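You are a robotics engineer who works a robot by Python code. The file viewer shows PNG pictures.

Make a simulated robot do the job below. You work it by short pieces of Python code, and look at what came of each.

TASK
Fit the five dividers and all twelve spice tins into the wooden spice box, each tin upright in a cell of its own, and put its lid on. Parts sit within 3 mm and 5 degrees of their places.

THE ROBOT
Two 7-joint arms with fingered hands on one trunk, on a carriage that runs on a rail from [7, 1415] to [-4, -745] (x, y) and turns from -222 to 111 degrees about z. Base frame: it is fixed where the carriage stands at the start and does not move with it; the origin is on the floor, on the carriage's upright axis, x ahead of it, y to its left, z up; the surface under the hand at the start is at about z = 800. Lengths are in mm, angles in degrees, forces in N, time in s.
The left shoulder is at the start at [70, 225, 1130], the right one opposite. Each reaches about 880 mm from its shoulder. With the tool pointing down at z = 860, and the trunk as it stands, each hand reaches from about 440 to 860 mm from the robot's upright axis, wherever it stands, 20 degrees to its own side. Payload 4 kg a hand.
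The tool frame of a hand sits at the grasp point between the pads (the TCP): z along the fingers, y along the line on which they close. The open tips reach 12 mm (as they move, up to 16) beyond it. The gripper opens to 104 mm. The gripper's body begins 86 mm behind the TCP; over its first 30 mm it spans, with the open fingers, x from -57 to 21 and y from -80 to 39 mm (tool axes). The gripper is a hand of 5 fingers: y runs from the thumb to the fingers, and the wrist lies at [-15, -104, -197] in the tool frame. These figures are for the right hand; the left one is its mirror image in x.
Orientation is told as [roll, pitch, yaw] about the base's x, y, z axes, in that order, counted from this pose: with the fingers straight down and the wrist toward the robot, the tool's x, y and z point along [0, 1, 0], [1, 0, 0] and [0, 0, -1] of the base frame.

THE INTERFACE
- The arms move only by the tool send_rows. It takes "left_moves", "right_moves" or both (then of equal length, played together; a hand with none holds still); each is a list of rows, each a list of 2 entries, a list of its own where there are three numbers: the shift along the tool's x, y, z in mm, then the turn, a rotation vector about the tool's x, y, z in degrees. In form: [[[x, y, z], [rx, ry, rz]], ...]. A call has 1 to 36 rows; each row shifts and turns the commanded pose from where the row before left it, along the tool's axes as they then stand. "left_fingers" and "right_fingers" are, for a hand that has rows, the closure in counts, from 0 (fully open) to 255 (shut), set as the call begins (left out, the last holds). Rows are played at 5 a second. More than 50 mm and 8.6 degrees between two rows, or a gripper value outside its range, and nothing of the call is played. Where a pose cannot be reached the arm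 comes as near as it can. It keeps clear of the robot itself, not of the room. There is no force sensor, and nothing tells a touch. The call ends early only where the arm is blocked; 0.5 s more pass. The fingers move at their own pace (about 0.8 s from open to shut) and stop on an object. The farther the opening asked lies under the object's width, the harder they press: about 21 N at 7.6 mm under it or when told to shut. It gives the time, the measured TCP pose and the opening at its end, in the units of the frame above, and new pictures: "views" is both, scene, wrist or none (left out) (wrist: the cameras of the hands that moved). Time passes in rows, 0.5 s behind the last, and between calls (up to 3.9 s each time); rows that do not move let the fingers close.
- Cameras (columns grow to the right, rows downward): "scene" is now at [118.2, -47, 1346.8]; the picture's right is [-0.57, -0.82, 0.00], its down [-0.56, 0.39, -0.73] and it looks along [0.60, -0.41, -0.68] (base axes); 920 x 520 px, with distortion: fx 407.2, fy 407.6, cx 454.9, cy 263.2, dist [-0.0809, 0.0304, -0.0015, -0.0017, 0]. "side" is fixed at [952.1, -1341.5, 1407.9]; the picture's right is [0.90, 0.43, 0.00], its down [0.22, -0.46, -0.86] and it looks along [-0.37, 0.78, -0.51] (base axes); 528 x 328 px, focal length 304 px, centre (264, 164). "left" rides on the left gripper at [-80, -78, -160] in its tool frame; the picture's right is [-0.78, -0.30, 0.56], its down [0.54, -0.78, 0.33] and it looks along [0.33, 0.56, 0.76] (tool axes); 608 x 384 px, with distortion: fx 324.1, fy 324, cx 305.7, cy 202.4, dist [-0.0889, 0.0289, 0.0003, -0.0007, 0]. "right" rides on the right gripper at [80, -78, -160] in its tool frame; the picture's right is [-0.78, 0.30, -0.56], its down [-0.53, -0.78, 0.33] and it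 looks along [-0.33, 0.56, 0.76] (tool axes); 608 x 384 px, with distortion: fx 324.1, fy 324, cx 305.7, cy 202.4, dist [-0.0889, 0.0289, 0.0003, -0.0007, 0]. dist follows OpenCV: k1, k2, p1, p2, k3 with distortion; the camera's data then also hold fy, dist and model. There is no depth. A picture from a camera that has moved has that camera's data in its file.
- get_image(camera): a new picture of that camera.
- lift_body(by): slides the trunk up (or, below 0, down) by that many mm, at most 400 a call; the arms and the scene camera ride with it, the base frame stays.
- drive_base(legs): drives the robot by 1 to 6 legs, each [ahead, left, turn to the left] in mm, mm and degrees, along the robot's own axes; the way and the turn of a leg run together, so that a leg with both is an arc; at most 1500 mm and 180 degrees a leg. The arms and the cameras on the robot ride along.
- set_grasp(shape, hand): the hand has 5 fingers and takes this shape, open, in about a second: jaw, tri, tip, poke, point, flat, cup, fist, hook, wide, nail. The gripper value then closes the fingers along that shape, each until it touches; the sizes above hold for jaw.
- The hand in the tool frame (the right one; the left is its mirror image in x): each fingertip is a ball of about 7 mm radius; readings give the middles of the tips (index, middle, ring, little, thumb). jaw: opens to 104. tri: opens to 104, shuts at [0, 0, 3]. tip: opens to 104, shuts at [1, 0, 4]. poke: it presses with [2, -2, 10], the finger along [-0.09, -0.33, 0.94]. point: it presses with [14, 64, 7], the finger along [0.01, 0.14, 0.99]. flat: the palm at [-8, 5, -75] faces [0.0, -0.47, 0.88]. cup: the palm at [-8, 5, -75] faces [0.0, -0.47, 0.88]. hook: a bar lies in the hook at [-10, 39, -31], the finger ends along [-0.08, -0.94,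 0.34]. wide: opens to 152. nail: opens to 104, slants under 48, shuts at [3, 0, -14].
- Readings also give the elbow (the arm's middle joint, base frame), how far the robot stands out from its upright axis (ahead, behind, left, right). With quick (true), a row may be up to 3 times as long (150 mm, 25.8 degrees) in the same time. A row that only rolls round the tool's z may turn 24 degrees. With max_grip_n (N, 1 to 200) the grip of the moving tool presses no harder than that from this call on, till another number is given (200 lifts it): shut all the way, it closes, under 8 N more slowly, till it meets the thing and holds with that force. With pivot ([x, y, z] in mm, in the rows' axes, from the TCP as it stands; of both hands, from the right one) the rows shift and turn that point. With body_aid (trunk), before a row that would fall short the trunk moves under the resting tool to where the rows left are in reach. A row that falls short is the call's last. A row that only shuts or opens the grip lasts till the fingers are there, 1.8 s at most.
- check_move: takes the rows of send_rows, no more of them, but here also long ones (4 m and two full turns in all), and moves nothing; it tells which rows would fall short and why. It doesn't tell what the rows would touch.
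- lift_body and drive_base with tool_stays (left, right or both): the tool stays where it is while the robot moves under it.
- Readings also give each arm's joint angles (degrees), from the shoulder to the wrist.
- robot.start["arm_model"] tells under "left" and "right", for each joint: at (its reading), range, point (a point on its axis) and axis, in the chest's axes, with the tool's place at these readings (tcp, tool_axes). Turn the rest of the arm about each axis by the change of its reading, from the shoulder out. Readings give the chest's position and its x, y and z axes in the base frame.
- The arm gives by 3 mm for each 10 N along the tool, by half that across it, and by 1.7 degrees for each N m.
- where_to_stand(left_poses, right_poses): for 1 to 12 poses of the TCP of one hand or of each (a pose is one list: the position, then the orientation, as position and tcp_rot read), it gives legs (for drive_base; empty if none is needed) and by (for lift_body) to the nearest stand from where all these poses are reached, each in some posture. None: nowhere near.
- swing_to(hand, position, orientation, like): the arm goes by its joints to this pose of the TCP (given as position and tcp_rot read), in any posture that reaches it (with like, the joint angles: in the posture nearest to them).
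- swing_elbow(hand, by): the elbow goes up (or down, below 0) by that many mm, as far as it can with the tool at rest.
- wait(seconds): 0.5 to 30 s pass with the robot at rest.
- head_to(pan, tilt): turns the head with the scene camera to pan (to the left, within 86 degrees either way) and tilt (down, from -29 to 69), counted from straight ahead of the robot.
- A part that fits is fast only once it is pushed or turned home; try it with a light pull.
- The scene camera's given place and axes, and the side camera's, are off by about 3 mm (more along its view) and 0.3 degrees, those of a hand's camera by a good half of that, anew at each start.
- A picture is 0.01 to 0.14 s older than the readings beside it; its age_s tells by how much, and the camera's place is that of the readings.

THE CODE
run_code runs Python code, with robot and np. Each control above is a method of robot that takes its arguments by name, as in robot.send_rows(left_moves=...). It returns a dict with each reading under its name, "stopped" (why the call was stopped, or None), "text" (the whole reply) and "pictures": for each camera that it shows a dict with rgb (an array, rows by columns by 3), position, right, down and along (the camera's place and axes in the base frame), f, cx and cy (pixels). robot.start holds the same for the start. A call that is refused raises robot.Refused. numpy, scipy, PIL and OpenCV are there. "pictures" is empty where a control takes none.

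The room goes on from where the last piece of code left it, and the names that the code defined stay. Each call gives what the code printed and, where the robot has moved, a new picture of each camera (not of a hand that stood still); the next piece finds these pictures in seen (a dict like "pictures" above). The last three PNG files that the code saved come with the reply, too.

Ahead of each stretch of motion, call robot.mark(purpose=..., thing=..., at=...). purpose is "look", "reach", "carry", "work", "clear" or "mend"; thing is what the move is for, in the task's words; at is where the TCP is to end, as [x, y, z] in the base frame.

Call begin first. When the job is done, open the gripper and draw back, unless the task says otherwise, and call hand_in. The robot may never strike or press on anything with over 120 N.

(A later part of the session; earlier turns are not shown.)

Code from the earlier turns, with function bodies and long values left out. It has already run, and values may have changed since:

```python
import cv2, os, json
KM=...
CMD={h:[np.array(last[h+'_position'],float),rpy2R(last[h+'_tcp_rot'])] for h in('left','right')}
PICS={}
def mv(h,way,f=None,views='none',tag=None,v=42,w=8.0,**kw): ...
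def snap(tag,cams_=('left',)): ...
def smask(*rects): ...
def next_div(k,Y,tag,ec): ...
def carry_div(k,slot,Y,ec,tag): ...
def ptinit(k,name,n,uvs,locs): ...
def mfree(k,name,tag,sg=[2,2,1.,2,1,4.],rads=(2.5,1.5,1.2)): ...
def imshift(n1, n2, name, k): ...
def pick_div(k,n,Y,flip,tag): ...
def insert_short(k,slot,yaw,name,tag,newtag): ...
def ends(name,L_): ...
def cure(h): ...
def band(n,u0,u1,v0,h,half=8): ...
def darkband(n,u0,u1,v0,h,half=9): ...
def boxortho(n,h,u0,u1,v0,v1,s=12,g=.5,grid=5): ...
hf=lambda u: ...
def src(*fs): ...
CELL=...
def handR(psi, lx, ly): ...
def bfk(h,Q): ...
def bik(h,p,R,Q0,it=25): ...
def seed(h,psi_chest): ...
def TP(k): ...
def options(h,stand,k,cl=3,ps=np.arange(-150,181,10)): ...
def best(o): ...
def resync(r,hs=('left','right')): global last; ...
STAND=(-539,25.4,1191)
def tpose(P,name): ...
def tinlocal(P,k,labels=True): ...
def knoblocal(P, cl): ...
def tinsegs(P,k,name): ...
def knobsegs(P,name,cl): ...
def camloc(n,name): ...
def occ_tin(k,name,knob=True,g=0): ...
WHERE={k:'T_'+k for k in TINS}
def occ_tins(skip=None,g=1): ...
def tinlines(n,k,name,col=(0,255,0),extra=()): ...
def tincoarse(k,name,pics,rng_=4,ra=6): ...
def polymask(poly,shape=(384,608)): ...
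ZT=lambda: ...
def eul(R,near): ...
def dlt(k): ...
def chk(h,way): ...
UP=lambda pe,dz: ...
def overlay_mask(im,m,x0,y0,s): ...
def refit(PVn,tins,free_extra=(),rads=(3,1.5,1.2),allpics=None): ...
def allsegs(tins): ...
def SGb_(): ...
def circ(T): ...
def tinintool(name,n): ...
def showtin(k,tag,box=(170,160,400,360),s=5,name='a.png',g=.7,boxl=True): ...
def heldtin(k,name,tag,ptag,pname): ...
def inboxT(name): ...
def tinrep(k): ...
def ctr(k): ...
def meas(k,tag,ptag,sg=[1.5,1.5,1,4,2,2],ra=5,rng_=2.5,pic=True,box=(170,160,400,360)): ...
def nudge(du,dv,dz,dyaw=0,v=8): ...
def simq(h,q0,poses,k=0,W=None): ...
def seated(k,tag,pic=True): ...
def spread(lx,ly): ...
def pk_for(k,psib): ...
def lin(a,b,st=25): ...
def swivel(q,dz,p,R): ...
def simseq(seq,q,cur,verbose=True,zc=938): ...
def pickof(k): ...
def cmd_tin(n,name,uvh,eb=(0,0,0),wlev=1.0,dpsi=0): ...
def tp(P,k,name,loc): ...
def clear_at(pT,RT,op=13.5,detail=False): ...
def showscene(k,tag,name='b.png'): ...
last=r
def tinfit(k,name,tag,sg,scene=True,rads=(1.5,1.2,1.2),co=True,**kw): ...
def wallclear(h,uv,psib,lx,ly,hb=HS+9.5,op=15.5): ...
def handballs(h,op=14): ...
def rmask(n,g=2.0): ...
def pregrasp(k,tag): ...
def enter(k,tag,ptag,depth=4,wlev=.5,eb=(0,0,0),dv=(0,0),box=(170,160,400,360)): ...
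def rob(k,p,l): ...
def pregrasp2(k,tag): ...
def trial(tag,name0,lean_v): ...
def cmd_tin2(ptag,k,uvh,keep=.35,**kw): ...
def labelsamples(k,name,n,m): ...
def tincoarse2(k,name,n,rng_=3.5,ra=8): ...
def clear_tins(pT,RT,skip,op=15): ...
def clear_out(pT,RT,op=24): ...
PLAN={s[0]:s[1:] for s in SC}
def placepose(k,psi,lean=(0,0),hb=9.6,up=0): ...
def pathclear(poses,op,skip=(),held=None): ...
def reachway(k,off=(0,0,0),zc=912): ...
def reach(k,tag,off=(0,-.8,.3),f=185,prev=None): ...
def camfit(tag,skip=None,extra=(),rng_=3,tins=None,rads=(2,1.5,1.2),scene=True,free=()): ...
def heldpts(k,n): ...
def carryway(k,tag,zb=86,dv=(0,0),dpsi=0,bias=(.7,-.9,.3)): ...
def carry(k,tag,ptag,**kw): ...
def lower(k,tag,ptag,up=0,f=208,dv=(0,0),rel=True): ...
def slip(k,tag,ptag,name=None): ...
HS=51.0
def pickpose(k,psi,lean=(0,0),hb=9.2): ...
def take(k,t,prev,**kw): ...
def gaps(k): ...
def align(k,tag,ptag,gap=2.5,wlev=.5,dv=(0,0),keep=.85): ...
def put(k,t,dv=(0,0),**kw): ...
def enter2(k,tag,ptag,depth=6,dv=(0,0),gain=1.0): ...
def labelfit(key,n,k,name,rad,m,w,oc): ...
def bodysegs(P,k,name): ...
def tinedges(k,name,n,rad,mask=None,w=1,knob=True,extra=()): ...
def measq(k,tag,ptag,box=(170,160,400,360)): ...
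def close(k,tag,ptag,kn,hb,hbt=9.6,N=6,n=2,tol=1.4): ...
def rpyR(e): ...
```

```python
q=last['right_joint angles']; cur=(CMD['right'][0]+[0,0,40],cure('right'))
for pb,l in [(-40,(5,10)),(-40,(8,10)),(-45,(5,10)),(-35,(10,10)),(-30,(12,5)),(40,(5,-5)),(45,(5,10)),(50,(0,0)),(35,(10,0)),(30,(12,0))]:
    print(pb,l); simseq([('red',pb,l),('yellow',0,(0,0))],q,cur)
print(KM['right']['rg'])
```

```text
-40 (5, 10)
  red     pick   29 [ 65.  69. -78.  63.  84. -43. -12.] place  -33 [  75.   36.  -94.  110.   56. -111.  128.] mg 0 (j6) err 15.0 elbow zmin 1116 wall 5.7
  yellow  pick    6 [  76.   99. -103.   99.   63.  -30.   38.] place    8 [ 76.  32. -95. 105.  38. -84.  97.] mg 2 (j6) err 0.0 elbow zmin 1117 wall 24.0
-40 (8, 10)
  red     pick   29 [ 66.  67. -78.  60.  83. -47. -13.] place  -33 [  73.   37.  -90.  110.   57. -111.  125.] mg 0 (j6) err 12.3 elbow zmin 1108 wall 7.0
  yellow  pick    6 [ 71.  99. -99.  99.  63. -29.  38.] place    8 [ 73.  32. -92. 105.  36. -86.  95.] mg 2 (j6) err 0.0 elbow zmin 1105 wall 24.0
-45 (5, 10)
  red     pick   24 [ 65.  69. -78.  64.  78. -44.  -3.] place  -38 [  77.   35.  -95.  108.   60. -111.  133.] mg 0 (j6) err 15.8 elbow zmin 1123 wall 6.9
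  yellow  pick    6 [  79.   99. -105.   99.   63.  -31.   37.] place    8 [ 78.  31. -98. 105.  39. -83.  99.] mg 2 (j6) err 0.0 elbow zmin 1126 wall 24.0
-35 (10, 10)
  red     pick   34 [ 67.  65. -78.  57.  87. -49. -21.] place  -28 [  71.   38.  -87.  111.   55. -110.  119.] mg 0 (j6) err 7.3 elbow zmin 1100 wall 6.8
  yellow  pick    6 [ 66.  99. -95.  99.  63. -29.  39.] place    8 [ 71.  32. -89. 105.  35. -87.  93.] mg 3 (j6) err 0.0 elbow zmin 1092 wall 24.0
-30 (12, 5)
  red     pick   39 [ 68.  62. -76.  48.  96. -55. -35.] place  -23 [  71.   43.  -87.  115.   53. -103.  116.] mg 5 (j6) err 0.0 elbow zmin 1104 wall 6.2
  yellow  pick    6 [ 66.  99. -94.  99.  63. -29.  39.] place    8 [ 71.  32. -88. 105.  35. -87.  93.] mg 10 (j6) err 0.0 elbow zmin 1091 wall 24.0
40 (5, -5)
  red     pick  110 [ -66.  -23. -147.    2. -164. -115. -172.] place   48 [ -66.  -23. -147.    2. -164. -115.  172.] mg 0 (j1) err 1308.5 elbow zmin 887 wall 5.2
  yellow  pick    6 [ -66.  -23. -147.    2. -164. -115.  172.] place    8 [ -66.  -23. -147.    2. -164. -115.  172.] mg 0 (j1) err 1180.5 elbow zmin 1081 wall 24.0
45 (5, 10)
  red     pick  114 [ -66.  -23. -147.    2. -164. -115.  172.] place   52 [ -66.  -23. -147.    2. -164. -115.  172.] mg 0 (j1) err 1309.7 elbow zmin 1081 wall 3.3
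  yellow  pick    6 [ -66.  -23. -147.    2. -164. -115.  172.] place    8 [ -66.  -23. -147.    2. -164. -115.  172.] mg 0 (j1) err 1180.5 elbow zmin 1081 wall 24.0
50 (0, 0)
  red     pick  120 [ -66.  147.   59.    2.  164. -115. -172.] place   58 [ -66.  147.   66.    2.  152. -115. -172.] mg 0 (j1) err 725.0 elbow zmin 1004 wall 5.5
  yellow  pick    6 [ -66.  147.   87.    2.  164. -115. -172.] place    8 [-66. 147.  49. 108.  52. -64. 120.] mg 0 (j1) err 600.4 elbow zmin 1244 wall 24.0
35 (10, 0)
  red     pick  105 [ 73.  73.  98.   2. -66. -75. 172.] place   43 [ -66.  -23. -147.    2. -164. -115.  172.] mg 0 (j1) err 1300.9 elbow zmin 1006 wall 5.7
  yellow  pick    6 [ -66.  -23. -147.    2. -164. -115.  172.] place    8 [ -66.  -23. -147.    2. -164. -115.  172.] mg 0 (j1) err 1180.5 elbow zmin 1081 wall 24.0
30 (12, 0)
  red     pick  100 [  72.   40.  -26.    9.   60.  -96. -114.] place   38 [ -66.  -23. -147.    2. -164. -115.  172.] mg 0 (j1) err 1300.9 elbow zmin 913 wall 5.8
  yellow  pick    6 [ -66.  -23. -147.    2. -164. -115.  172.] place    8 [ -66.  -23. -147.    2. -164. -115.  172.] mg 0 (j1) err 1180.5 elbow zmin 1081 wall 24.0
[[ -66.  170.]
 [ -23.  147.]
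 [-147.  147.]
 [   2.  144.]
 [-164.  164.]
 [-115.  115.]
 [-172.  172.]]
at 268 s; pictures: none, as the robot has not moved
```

```python
res=[]
import io,contextlib
for pb in (-50,-45,-40,-35,-30,-25):
  for lx in (0,4,8,12):
    for ly in (-25,-15,-8,0,8):
        wc=wallclear('right',CELL['red'],pb,lx,ly)
        if wc<4.5: continue
        w,_,_=simseq([('red',pb,(lx,ly))],q,cur,verbose=False)
        res.append((pb,lx,ly,round(wc,1),round(w[0]),round(w[1])))
res.sort(key=lambda x:-x[4])
for x in res[:30]: print(x)
```

```text
(-25, 12, 0, np.float64(4.9), 12, 1111)
(-40, 12, -8, np.float64(5.0), 10, 1102)
(-30, 12, 0, np.float64(5.3), 9, 1107)
(-50, 12, -15, np.float64(4.9), 8, 1091)
(-45, 12, -8, np.float64(5.8), 7, 1098)
(-35, 12, 0, np.float64(5.9), 7, 1104)
(-50, 12, -8, np.float64(6.9), 5, 1094)
(-40, 12, 0, np.float64(6.6), 5, 1100)
(-25, 12, 8, np.float64(6.1), 5, 1105)
(-45, 12, 0, np.float64(7.6), 2, 1097)
(-30, 12, 8, np.float64(6.7), 2, 1101)
(-40, 8, 0, np.float64(5.1), 1, 1093)
(-50, 0, 0, np.float64(4.6), 0, 1118)
(-50, 0, 8, np.float64(6.2), 0, 1120)
(-50, 4, 0, np.float64(5.7), 0, 1108)
(-50, 4, 8, np.float64(7.5), 0, 1124)
(-50, 8, -8, np.float64(5.2), 0, 1086)
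(-50, 8, 0, np.float64(7.2), 0, 1096)
(-50, 8, 8, np.float64(9.2), 0, 1115)
(-50, 12, 0, np.float64(8.7), 0, 1093)
(-50, 12, 8, np.float64(10.5), 0, 1104)
(-45, 0, 8, np.float64(4.6), 0, 1120)
(-45, 4, 8, np.float64(6.0), 0, 1121)
(-45, 8, 0, np.float64(6.0), 0, 1093)
(-45, 8, 8, np.float64(7.8), 0, 1109)
(-45, 12, 8, np.float64(9.3), 0, 1100)
(-40, 4, 8, np.float64(4.8), 0, 1113)
(-40, 8, 8, np.float64(6.7), 0, 1103)
(-40, 12, 8, np.float64(8.2), 0, 1098)
(-35, 8, 8, np.float64(5.7), 0, 1098)
at 268 s; pictures: none, as the robot has not moved
```

```python
cur0=(CMD['right'][0]+[0,0,45],cure('right'))
q1=simq('right',q,lin((CMD['right'][0],cure('right')),cur0))[-1][0]
for dz in (0,40,80,120):
    qq=swivel(q1,dz,cur0[0],rpyR(cur0[1])); print('elbow +',dz,qq.round(0))
    for pb,l in [(-45,(3,8)),(-50,(0,5))]:
        simseq([('red',pb,l),('yellow',0,(0,0))],qq,cur0)
S0=STAND
for dz in (50,90):
    STAND=(S0[0],S0[1],S0[2]+dz); qq=simq('right',q1,[(cur0[0]+[0,0,dz*(1-s)],rpyR(cur0[1])) for s in np.linspace(0,1,8)])[-1][0]; print('trunk +',dz,qq.round(0))
    for pb,l in [(-45,(3,8)),(-50,(0,5))]:
        simseq([('red',pb,l),('yellow',0,(0,0))],qq,cur0)
STAND=S0
```

```text
elbow + 0 [ 68.  61. -81. 116.  36. -63.  23.]
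  red     pick   24 [ 64.  70. -78.  64.  82. -41.  -5.] place  -37 [  77.   35.  -96.  110.   58. -111.  135.] mg 0 (j6) err 17.6 elbow zmin 1122 wall 5.6
  yellow  pick    6 [  80.   99. -106.   99.   63.  -31.   37.] place    8 [ 79.  31. -98. 105.  39. -83.  99.] mg 2 (j6) err 0.0 elbow zmin 1129 wall 24.0
  red     pick   20 [ 63.  71. -77.  66.  81. -38.   2.] place  -42 [  79.   33. -100.  110.   59. -112.  144.] mg 0 (j6) err 21.4 elbow zmin 1119 wall 5.6
  yellow  pick    6 [  86.  100. -111.   99.   63.  -32.   36.] place    8 [  82.   31. -103.  105.   41.  -81.  102.] mg 2 (j6) err 0.0 elbow zmin 1145 wall 24.0
elbow + 40 [  84.   61. -100.  116.   37.  -59.   30.]
  red     pick   24 [ 78.  70. -98.  64.  89. -36.  -4.] place  -37 [  80.   34.  -99.  110.   60. -109.  136.] mg 0 (j6) err 3.3 elbow zmin 1135 wall 5.6
  yellow  pick    6 [  84.  100. -109.   99.   63.  -31.   36.] place    8 [  81.   31. -101.  105.   41.  -82.  101.] mg 4 (j6) err 0.0 elbow zmin 1139 wall 24.0
  red     pick   20 [ 77.  71. -98.  66.  87. -33.   3.] place  -42 [  81.   33. -102.  110.   60. -111.  144.] mg 0 (j6) err 9.2 elbow zmin 1138 wall 5.6
  yellow  pick    6 [  87.  100. -112.   99.   63.  -32.   36.] place    8 [  83.   31. -104.  105.   42.  -80.  102.] mg 3 (j6) err 0.0 elbow zmin 1148 wall 24.0
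elbow + 80 [  98.   59. -117.  116.   38.  -54.   38.]
  red     pick   24 [  90.   68. -117.   64.   97.  -31.   -5.] place  -37 [  92.   31. -114.  110.   68.  -99.  142.] mg 10 (j6) err 0.0 elbow zmin 1183 wall 5.6
  yellow  pick    6 [ 107.  102. -128.   99.   63.  -36.   32.] place    8 [  93.   27. -116.  105.   47.  -74.  109.] mg 14 (j6) err 0.0 elbow zmin 1159 wall 24.0
  red     pick   20 [  90.   70. -117.   66.   94.  -28.    3.] place  -42 [  90.   31. -112.  110.   66. -103.  148.] mg 6 (j6) err 0.0 elbow zmin 1181 wall 5.6
  yellow  pick    6 [ 104.  101. -126.   99.   63.  -35.   33.] place    8 [  91.   28. -114.  105.   46.  -75.  108.] mg 10 (j6) err 0.0 elbow zmin 1163 wall 24.0
elbow + 120 [ 109.   55. -132.  116.   37.  -49.   46.]
  red     pick   24 [ 100.   66. -134.   64.  106.  -27.   -7.] place  -37 [ 104.   25. -130.  110.   77.  -87.  145.] mg 3 (j3) err 0.0 elbow zmin 1204 wall 5.6
  yellow  pick    6 [ 130.  108. -143.   99.   61.  -44.   26.] place    8 [ 102.   22. -128.  105.   52.  -66.  116.] mg 0 (j3) err 2.9 elbow zmin 1116 wall 24.0
  red     pick   20 [ 100.   67. -134.   66.  103.  -23.    2.] place  -42 [ 101.   25. -127.  110.   75.  -91.  153.] mg 5 (j3) err 0.0 elbow zmin 1203 wall 5.6
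  yellow  pick    6 [ 129.  108. -142.   99.   61.  -43.   26.] place    8 [ 101.   23. -127.  105.   52.  -66.  116.] mg 0 (j3) err 1.6 elbow zmin 1118 wall 24.0
trunk + 50 [ 63.  60. -84. 112.  30. -59.  27.]
  red     pick   24 [ 60.  66. -80.  59.  84. -35.  -7.] place  -37 [  67.   34.  -92.  106.   48. -111.  132.] mg 0 (j6) err 17.2 elbow zmin 1124 wall 5.6
  yellow  pick    6 [  66.   94. -102.   95.   54.  -22.   49.] place    8 [ 69.  30. -94. 101.  32. -82.  97.] mg 2 (j6) err 0.0 elbow zmin 1131 wall 24.0
  red     pick   20 [ 59.  68. -79.  61.  83. -32.   0.] place  -42 [  69.   33.  -96.  106.   49. -112.  141.] mg 0 (j6) err 21.7 elbow zmin 1132 wall 5.6
  yellow  pick    6 [  72.   94. -108.   95.   55.  -23.   48.] place    8 [ 72.  30. -99. 101.  34. -80. 100.] mg 2 (j6) err 0.0 elbow zmin 1146 wall 24.0
trunk + 90 [ 59.  58. -85. 109.  24. -55.  30.]
  red     pick   24 [ 58.  62. -81.  53.  88. -30. -11.] place  -37 [  59.   33.  -88.  102.   41. -110.  129.] mg 0 (j6) err 11.6 elbow zmin 1127 wall 5.6
  yellow  pick    6 [ 55.  90. -98.  91.  44. -17.  61.] place    8 [ 62.  29. -91.  97.  26. -79.  95.] mg 3 (j6) err 0.0 elbow zmin 1136 wall 24.0
  red     pick   20 [ 56.  64. -81.  55.  87. -27.  -3.] place  -42 [  60.   32.  -91.  102.   41. -111.  137.] mg 0 (j6) err 19.8 elbow zmin 1131 wall 5.6
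  yellow  pick    6 [  60.   90. -103.   91.   44.  -17.   61.] place    8 [ 65.  29. -95.  97.  28. -78.  98.] mg 2 (j6) err 0.0 elbow zmin 1149 wall 24.0
at 268 s; pictures: none, as the robot has not moved
```

```python
PLAN['red']=(-46,(3,7))
robot.mark(purpose='reach',thing='red spice tin',at=pickof('red')[0].round(1).tolist())
mv('right',[(CMD['right'][0]+[0,0,24],cure('right'),16),(CMD['right'][0]+[0,0,47],cure('right'),30)])
r=robot.swing_elbow(hand='right',by=78); print(r['text'][:600])
```

```text
right pos [ 636.9 -554.4  913.4] rot [-28.9, 2.2, 57.5] err [ 2.32 -0.91  0.47] [-0.19 -0.11  0.18] open 19.2 
   q [68.2, 61.6, -80.6, 115.2, 37.0, -63.1, 22.2] tips [[0.4, 15.4, 4.5], [-9.6, -2.5, -47.6], [0.1, -15.9, 1.7]]
t 268.9 chest [-3.2, -537.3, 1192.0] stopped None
t: 270.4
left_position: [319.3, -151.3, 998.0]
left_tcp_rot: [0.2, 0.2, 129.0]
left_opening: 14.3
left_shape: tri
left_fingertips: [[-8.2, 14.2, 4.8], [9.6, 14.6, 3.8], [25.1, -6.8, -55.2], [35.8, -8.1, -62.3], [-0.1, -14.1, 3.2]]
left_joint angles: [115.6, 30.3, -120.4, 109.6, -77.5, 104.5, -6.2]
left_elbow: [147.2, -42.8, 1310.7]
right_position: [636.7, -554.8, 913.2]
right_tcp_rot: [-28.9, 2.2, 57.5]
right_opening: 19.4
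right_shape: tip
right_fingertips: [[0.4, 15.4, 4.5], [-9.6, -2.5, -47.6], [-24.5, -7.0, -55.7], [-36.7, -9.2, -61.5], [0.1, -15.9, 1.7]]
right_joint angles: [96.2, 59.8, -1
at 270 s; pictures: scene, right, side
```

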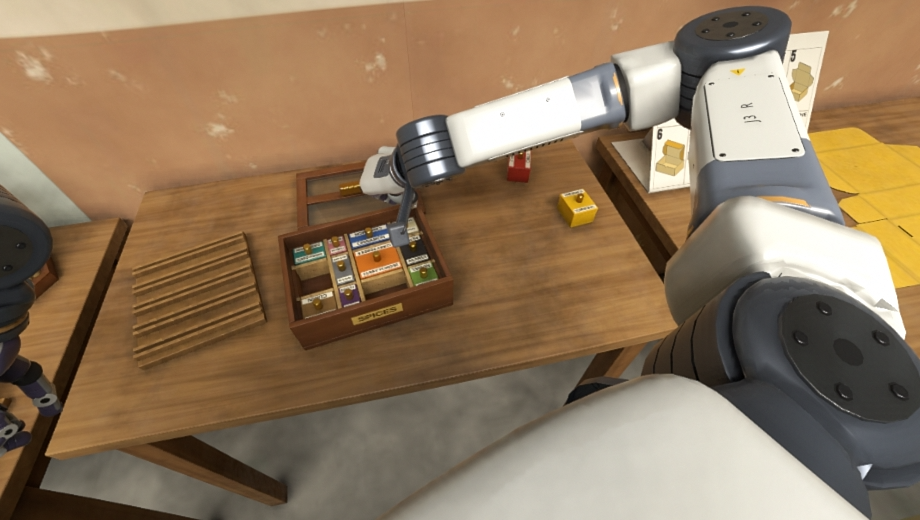

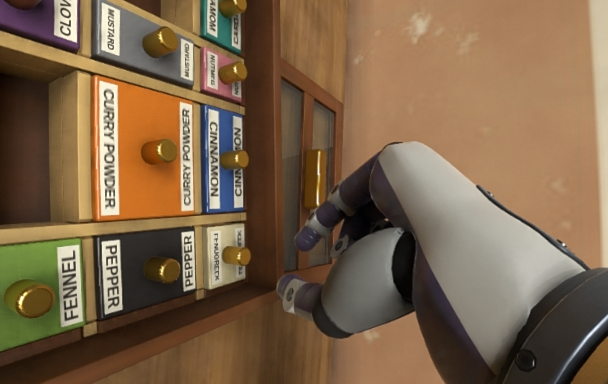

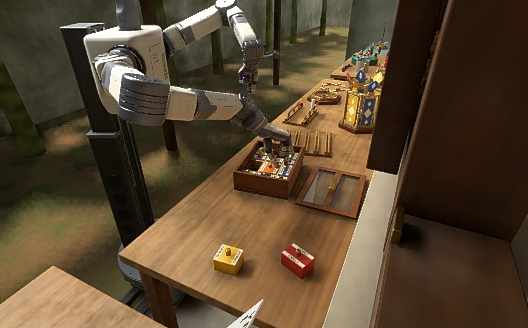

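```python
last=r; print(r['right_joint angles'],r['right_elbow'])
snap('r0',['scene','right'])
simseq([('red',-46,(3,7)),('yellow',0,(0,0))],r['right_joint angles'],(CMD['right'][0],cure('right')))
take('red','r','cream',f=197,off=(0,-.8,0))
```

```text
[96.2, 59.8, -114.6, 115.3, 38.6, -54.3, 35.5] [446.4, -888.0, 1201.8]
  red     pick   23 [  88.   69. -114.   64.   96.  -32.   -4.] place  -38 [  90.   32. -112.  111.   67. -101.  142.] mg 9 (j6) err 0.0 elbow zmin 1179 wall 5.7
  yellow  pick    6 [ 103.  101. -125.   99.   63.  -35.   33.] place    8 [  91.   28. -114.  105.   46.  -75.  108.] mg 13 (j6) err 0.0 elbow zmin 1164 wall 24.0
rows 12 margin 29 elbow z 1179 clear [28, 27, 26, 26, 30, 43, 59, 77, 95, 114, 133, 147, 138, 131, 126, 124, 120, 118, 113, 109, 106, 103, 102, 101]
right pos [ 795.6 -830.1  853.5] rot [-6.8, 2.9, 23.6] err [-0.57 -0.44  0.54] [ 0.23 -0.    0.16] open 25.5 
   q [84.0, 68.5, -108.8, 62.0, 96.5, -33.0, -6.3] tips [[0.2, 18.6, 3.9], [-9.2, -3.5, -46.3], [1.4, -19.5, 2.0]]
t 273.1 chest [-2.4, -539.1, 1196.8] stopped None
cam [-0.51  0.22 -0.44 -0.01 -0.01 -0.05] implied-cmd [-0.87 -0.08  0.46] implied-read [-0.3   0.35 -0.09] edges 111
red [ 795.58 -828.87   69.54] [46.34 70.28] knob in tool [1.   0.86] balls over top 9.7 [ 8.7 12.3]
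right pos [ 795.2 -830.3  853.3] rot [-6.8, 2.9, 23.6] err [-0.97 -0.64  0.34] [ 0.23 -0.    0.16] open 9.9 
   q [84.1, 68.5, -108.9, 62.1, 96.3, -32.9, -6.1] tips [[2.3, 9.5, 3.9], [-8.6, -3.8, -55.6], [0.7, -12.8, 2.9]]
t 274.9 chest [-2.5, -539.2, 1196.8] stopped None
cam [-0.56  0.14 -0.63 -0.02 -0.   -0.03] implied-cmd [-1.26 -0.15  0.47] implied-read [-0.29  0.49  0.13] edges 0
coarse [ 8.7 -2.  -1.   0. ]
G_red [ 793.18 -829.58  839.92   70.21    0.43   -0.66] +- [0.12 0.08 0.22 0.13 0.23 0.23] 
  knob axis at ball height (tool) [ 1.17 -1.35] tips mid [ 1.5  -1.65] balls over top [ 8.9 11.2]
moved [-2.4 -0.7  0.7]
at 275 s; pictures: scene, right, side, a.png
```

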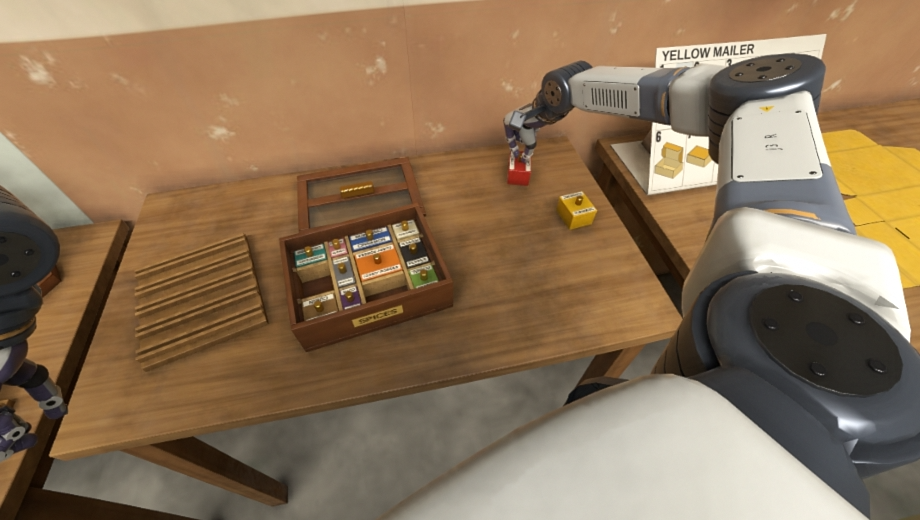

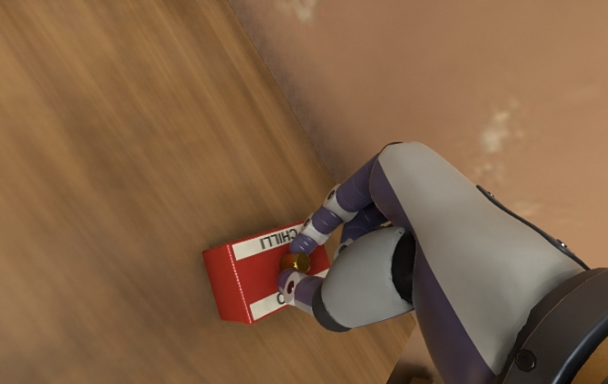

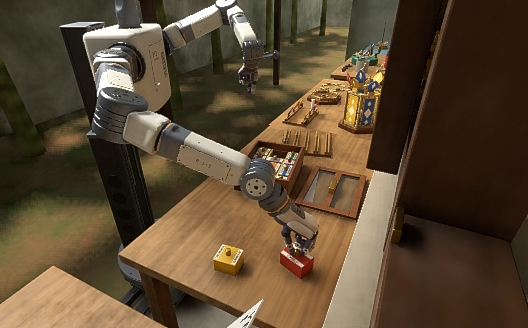

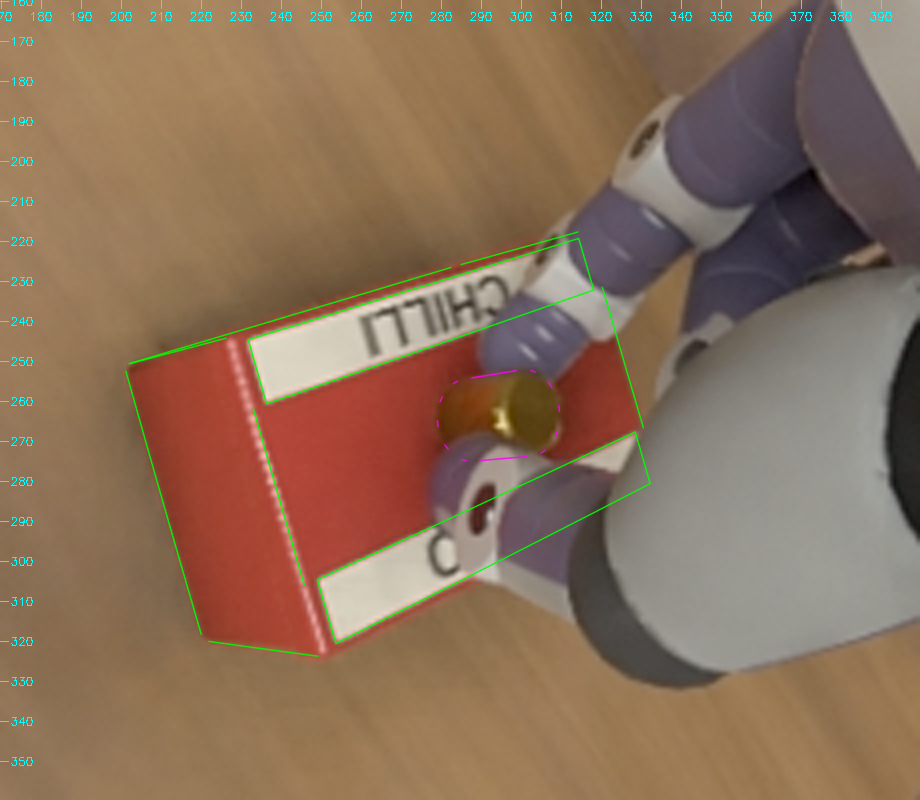

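```python
carry('red','r3','r2',bias=(.3,0,.3))
```

```text
rows 17 margin 7 elbow z 1175 [ -7.4   3.1 -38.9] hand clear 33.0 tin clear [92, 92, 92, 92, 91, 91, 91, 95, 100, 109, 115, 119, 113, 96, 79, 63, 47, 31, 18, 14, 13, 13, 13, 13, 13, 21, 20, 17, 12, 8, 8, 8, 8, 8]
right pos [ 511.1 -506.7  910.6] rot [-7.3, 3.1, -39.0] err [1.93 0.76 0.5 ] [ 0.1  -0.03 -0.08] open 7.8 
   q [98.3, 32.5, -114.0, 112.1, 73.9, -100.4, 141.3] tips [[1.0, 11.2, 4.7], [-8.4, -3.1, -57.6], [1.6, -11.8, 2.3]]
t 278.7 chest [-3.3, -537.9, 1191.9] stopped None
cam [ 0.64  0.34  0.18 -0.06  0.04 -0.13] implied-cmd [ 0.31 -0.1   0.15] implied-read [-1.62 -0.86 -0.36] edges 1575
rigid [-55.57 -25.33  95.67  -0.07  -0.05  -0.23]
coarse [ 9.03  0.5   0.5  -4.  ]
H_red_r3 [ 509.41 -506.29  895.55    3.3     1.78    1.38] +- [0.05 0.13 0.21 0.16 0.22 0.33] 
  knob axis at ball height (tool) [ 1.33 -0.22] tips mid [ 1.3 -0.3] balls over top [ 9.7 12.4]
red top [-54.95 -25.73  94.49] yaw -4.6 top leans (u,v) deg [ 1.2 -1.9] bottom off centre [0.3 0.7] low h 53.9 gaps near,far,right,left [-0.5 -1.1  0.9 -0.5]
('slip px,px,deg', array([ 0.14, -0.41,  1.45]), 0.127)
at 279 s; pictures: scene, right, side, a.png, b.png
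```

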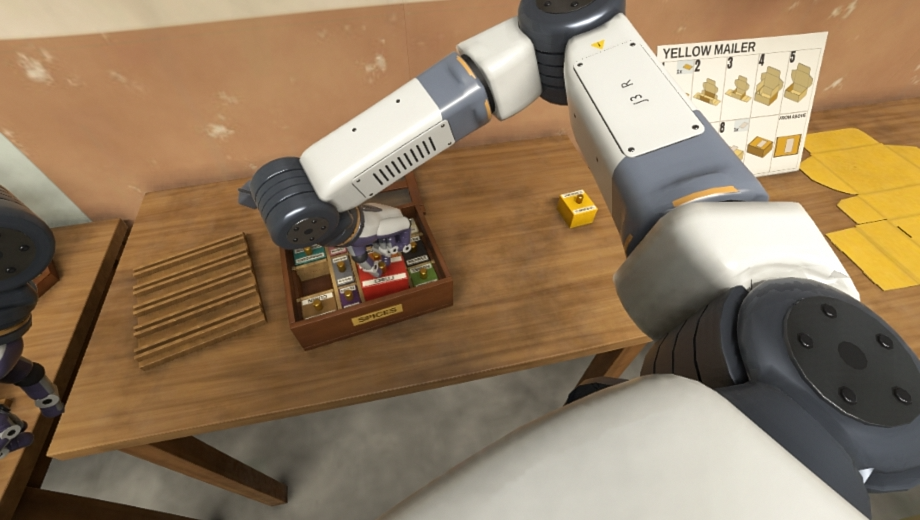

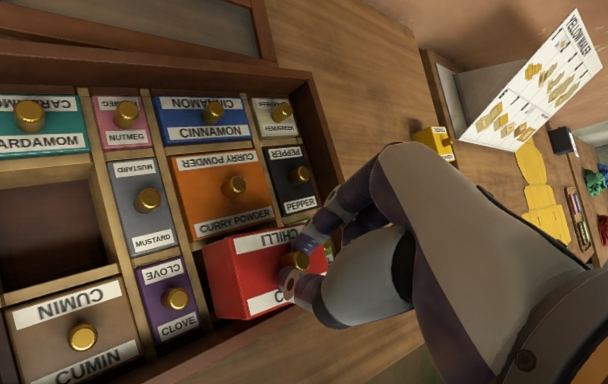

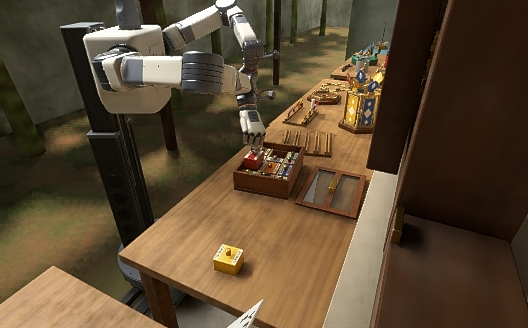

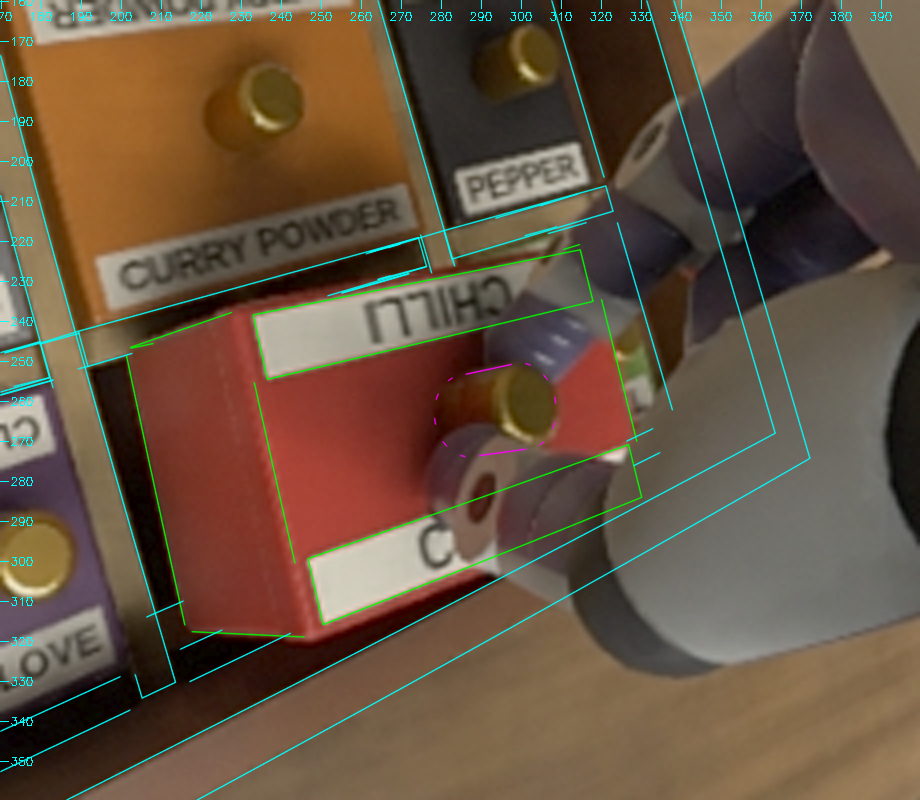

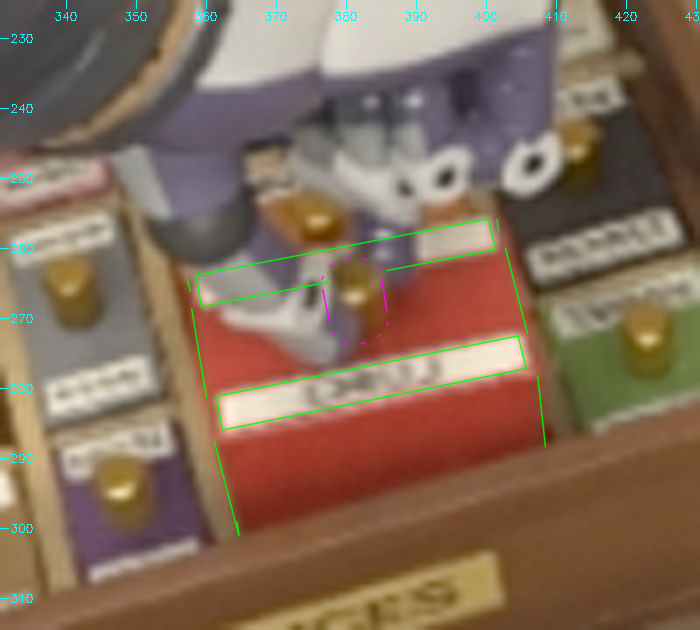

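```python
for w in (.5,.75,1.):
    p1,e1=cmd_tin2('r3','red',(*ctr('red'),HS),wlev=w,keep=.85)
    print(w,p1.round(1),e1.round(1),clear_at(p1,rpyR(e1),11.5,True),clear_at(p1,rpyR(e1),7+51*(1-213/255),True))
big=align('red','r4','r3',wlev=.6); print(big)
```

```text
0.5 [ 507.9 -506.9  866.7] [ -7.6   2.  -34.4] (np.float64(7.3), [-6.0, -27.0, -10.0]) (np.float64(5.0), [-6.0, -31.0, -10.0])
0.75 [ 507.8 -506.8  866.7] [ -7.7   1.4 -34.4] (np.float64(7.1), [-6.0, -27.0, -10.0]) (np.float64(4.7), [-6.0, -31.0, -10.0])
1.0 [ 507.7 -506.7  866.7] [ -7.8   0.8 -34.4] (np.float64(6.8), [-6.0, -27.0, -10.0]) (np.float64(4.4), [-6.0, -31.0, -10.0])
step [-0.9  0.2 -7.1] [-0.2 -1.3  4.5]
right pos [ 509.6 -506.9  903.7] rot [-7.4, 1.8, -34.4] err [1.33 0.39 0.69] [ 0.22 -0.07 -0.03] open 7.8 
   q [99.1, 31.8, -116.0, 113.6, 71.7, -99.3, 139.5] tips [[1.0, 11.2, 4.7], [-8.4, -3.1, -57.6], [1.6, -11.8, 2.3]]
t 279.7 chest [-2.8, -539.6, 1188.7] stopped None
('slip px,px,deg', array([ 0.01,  0.04, -0.09]), 0.017)
cam [ 0.19  0.26 -1.23 -0.08 -0.04 -0.02] implied-cmd [-0.14  0.93  1.62] implied-read [-1.46  0.54  0.93] edges 1532
rigid [-55.99 -24.59  88.85  -0.05   0.48  -0.86]
coarse [9.09 0.   0.   0.  ]
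H_red_r4 [ 508.19 -505.31  889.94    7.86    0.86    0.64] +- [0.05 0.13 0.2  0.15 0.2  0.31] 
  knob axis at ball height (tool) [ 1.33 -0.23] tips mid [ 1.3 -0.3] balls over top [ 9.8 12.4]
red top [-56.02 -24.58  88.87] yaw -0.0 top leans (u,v) deg [ 0.6 -0.9] bottom off centre [-0.36  1.15] low h 49.1 gaps near,far,right,left [1.6 2.3 3.1 0.8]
0.045
at 280 s; pictures: scene, right, side, a.png, b.png
```

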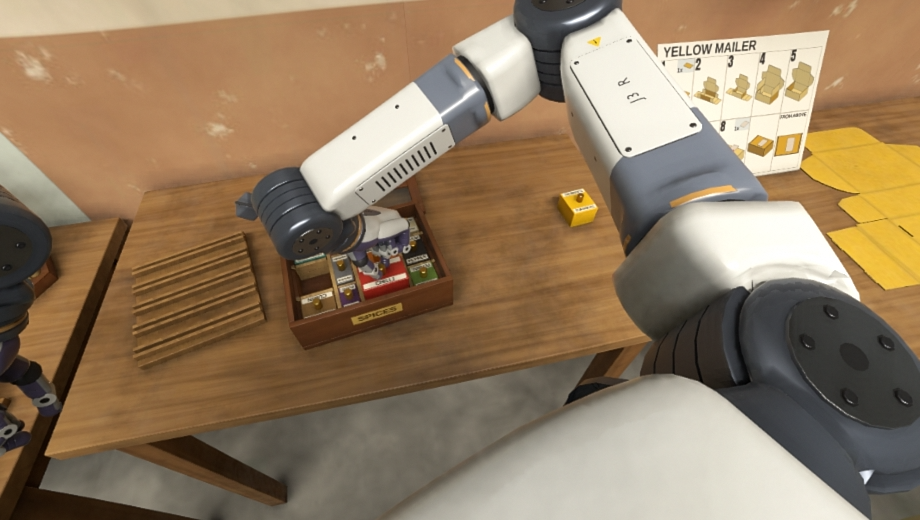

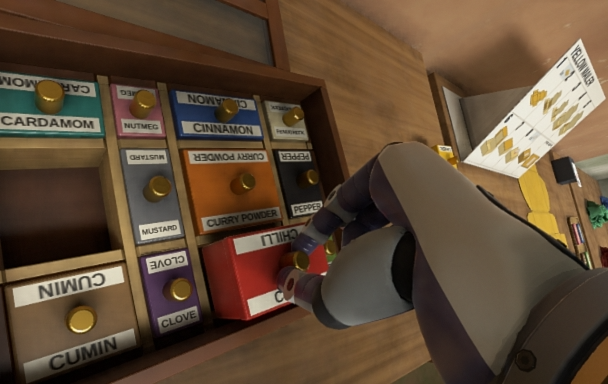

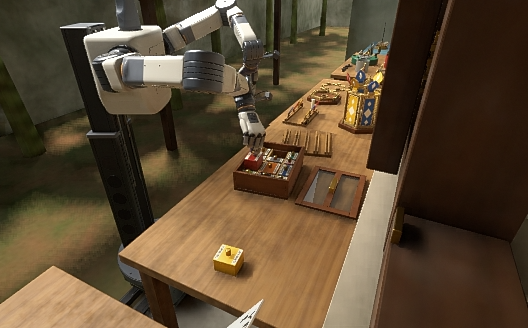

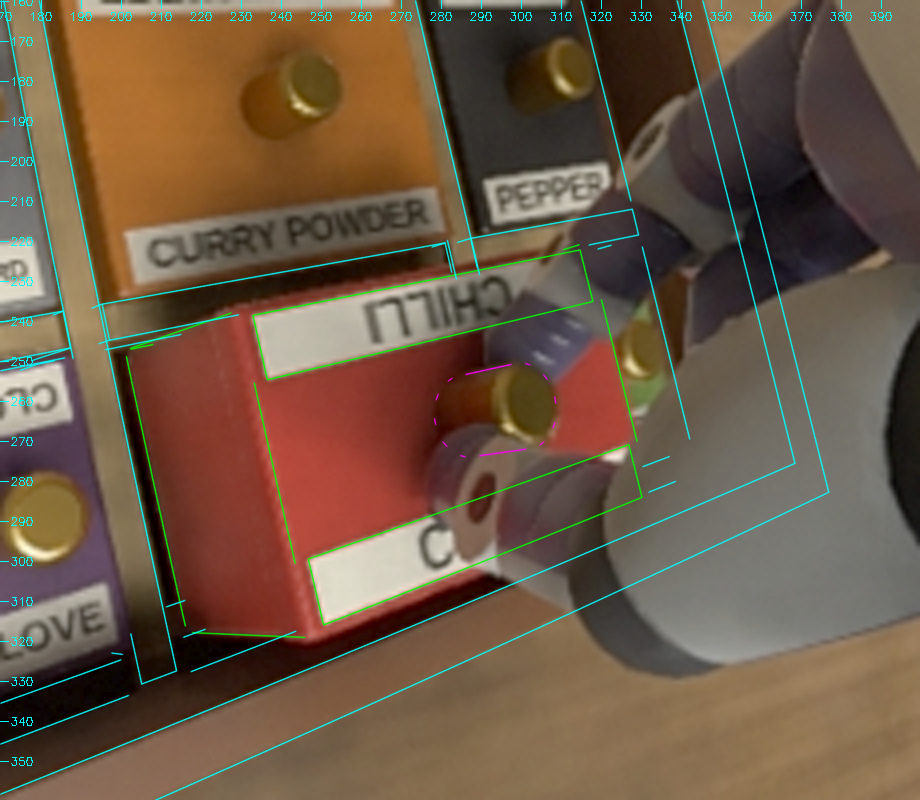

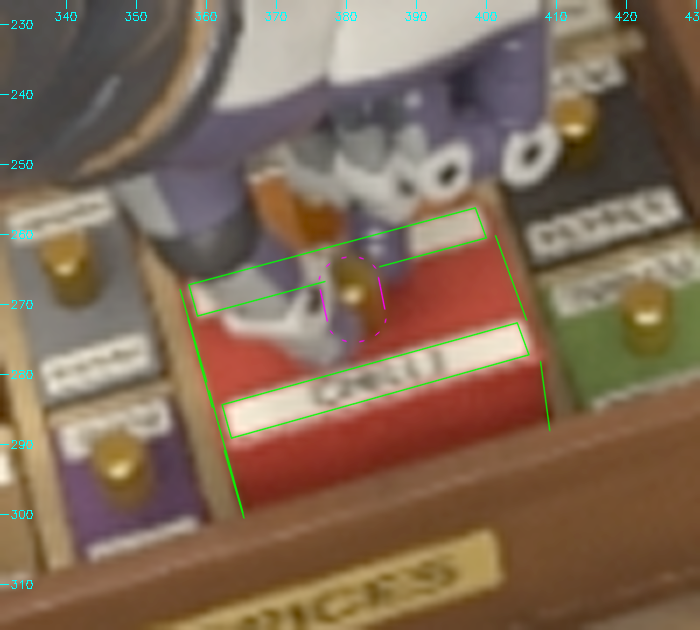

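```python
if enter2('red','r5','r4',gain=.85): lower('red','r6','r5',f=212,up=.7)
else: print('CHECK')
```

```text
step [ 0.3 -1. ] -10.3 0.0
right pos [ 511.2 -507.   897.9] rot [-7.2, 1.8, -34.5] err [2.49 1.22 5.2 ] [ 0.39 -0.19 -0.14] open 8.2 
   q [98.3, 31.8, -116.3, 113.1, 70.6, -98.7, 139.7] tips [[1.4, 12.7, 3.7], [-8.4, -3.1, -57.6], [0.8, -10.2, 2.4]]
t 280.7 chest [-3.3, -539.3, 1188.9] stopped None
('slip px,px,deg', array([-0.44,  0.59, -0.33]), 0.129)
cam [ 0.46  0.11 -1.78 -0.06 -0.03 -0.06] implied-cmd [1.13 1.5  5.04] implied-read [-1.37  0.27 -0.16] edges 1492
rigid [-54.35 -25.14  81.99  -0.05   0.47  -0.98]
coarse [4.72 0.   0.   0.  ]
H_red_r5 [ 508.59 -504.37  886.35   10.89   -1.35   -0.43] +- [0.06 0.17 0.27 0.21 0.35 0.47] 
  knob axis at ball height (tool) [ 1.73 -2.43] tips mid [1.1  1.25] balls over top [6.8 9.4]
red top [-55.5  -23.71  85.28] yaw 3.0 top leans (u,v) deg [-0.5  1.3] bottom off centre [0.94 0.54] low h 45.3 gaps near,far,right,left [ 1.1 -0.8  1.3  0.2]
slip 0.59, z lag change 4.5
CHECK
at 281 s; pictures: scene, right, side, a.png, b.png
```

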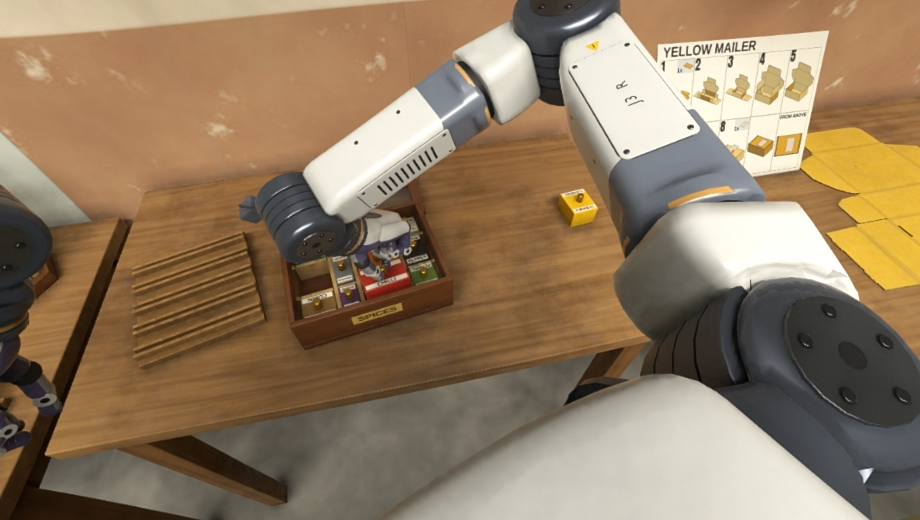

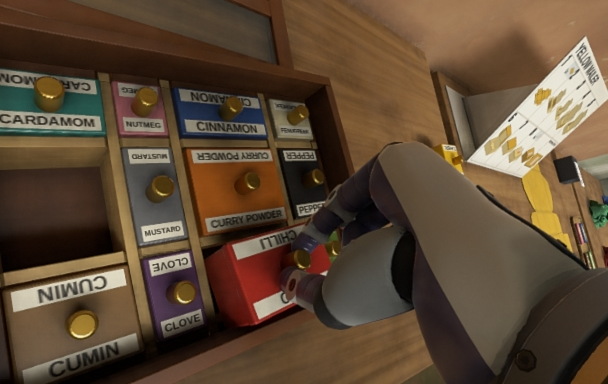

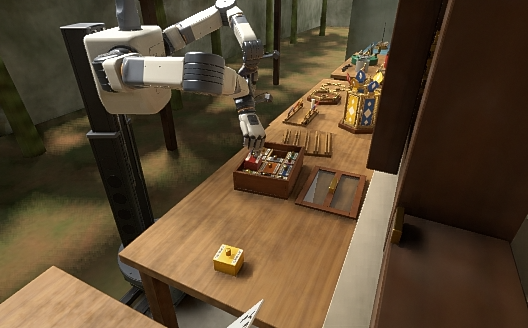

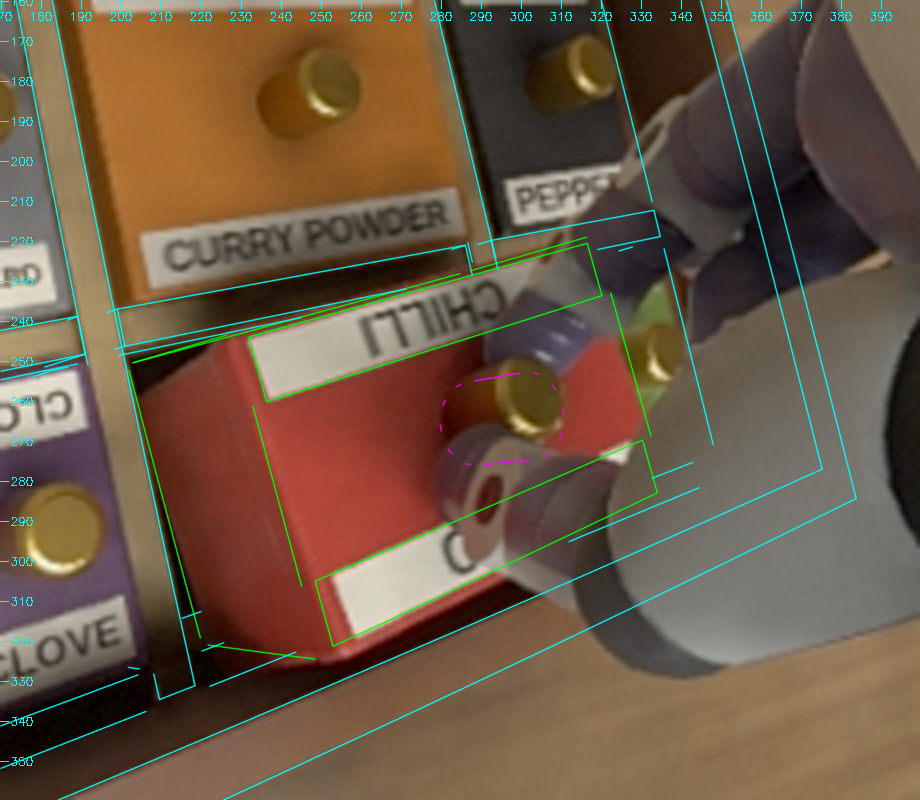

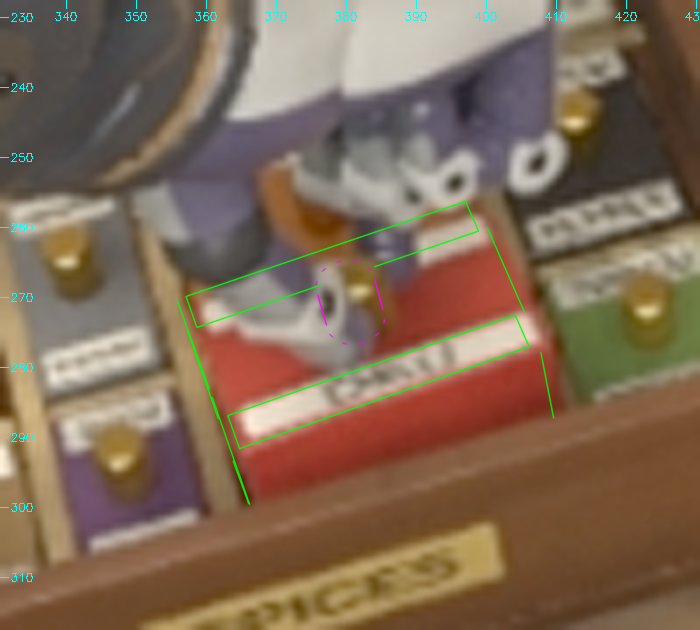

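```python
from PIL import Image
ims=[]
for t in ('r4','r5'):
    im=PICS[t+':right']['rgb'][205:345,190:350]; im=np.clip((im/255.)**.7*255,0,255).astype(np.uint8)
    ims.append(cv2.resize(im,None,fx=6,fy=6,interpolation=cv2.INTER_CUBIC))
Image.fromarray(ims[0]).save('a.png'); Image.fromarray(ims[1]).save('b.png')
```

```text
at 281 s; pictures: a.png, b.png
```

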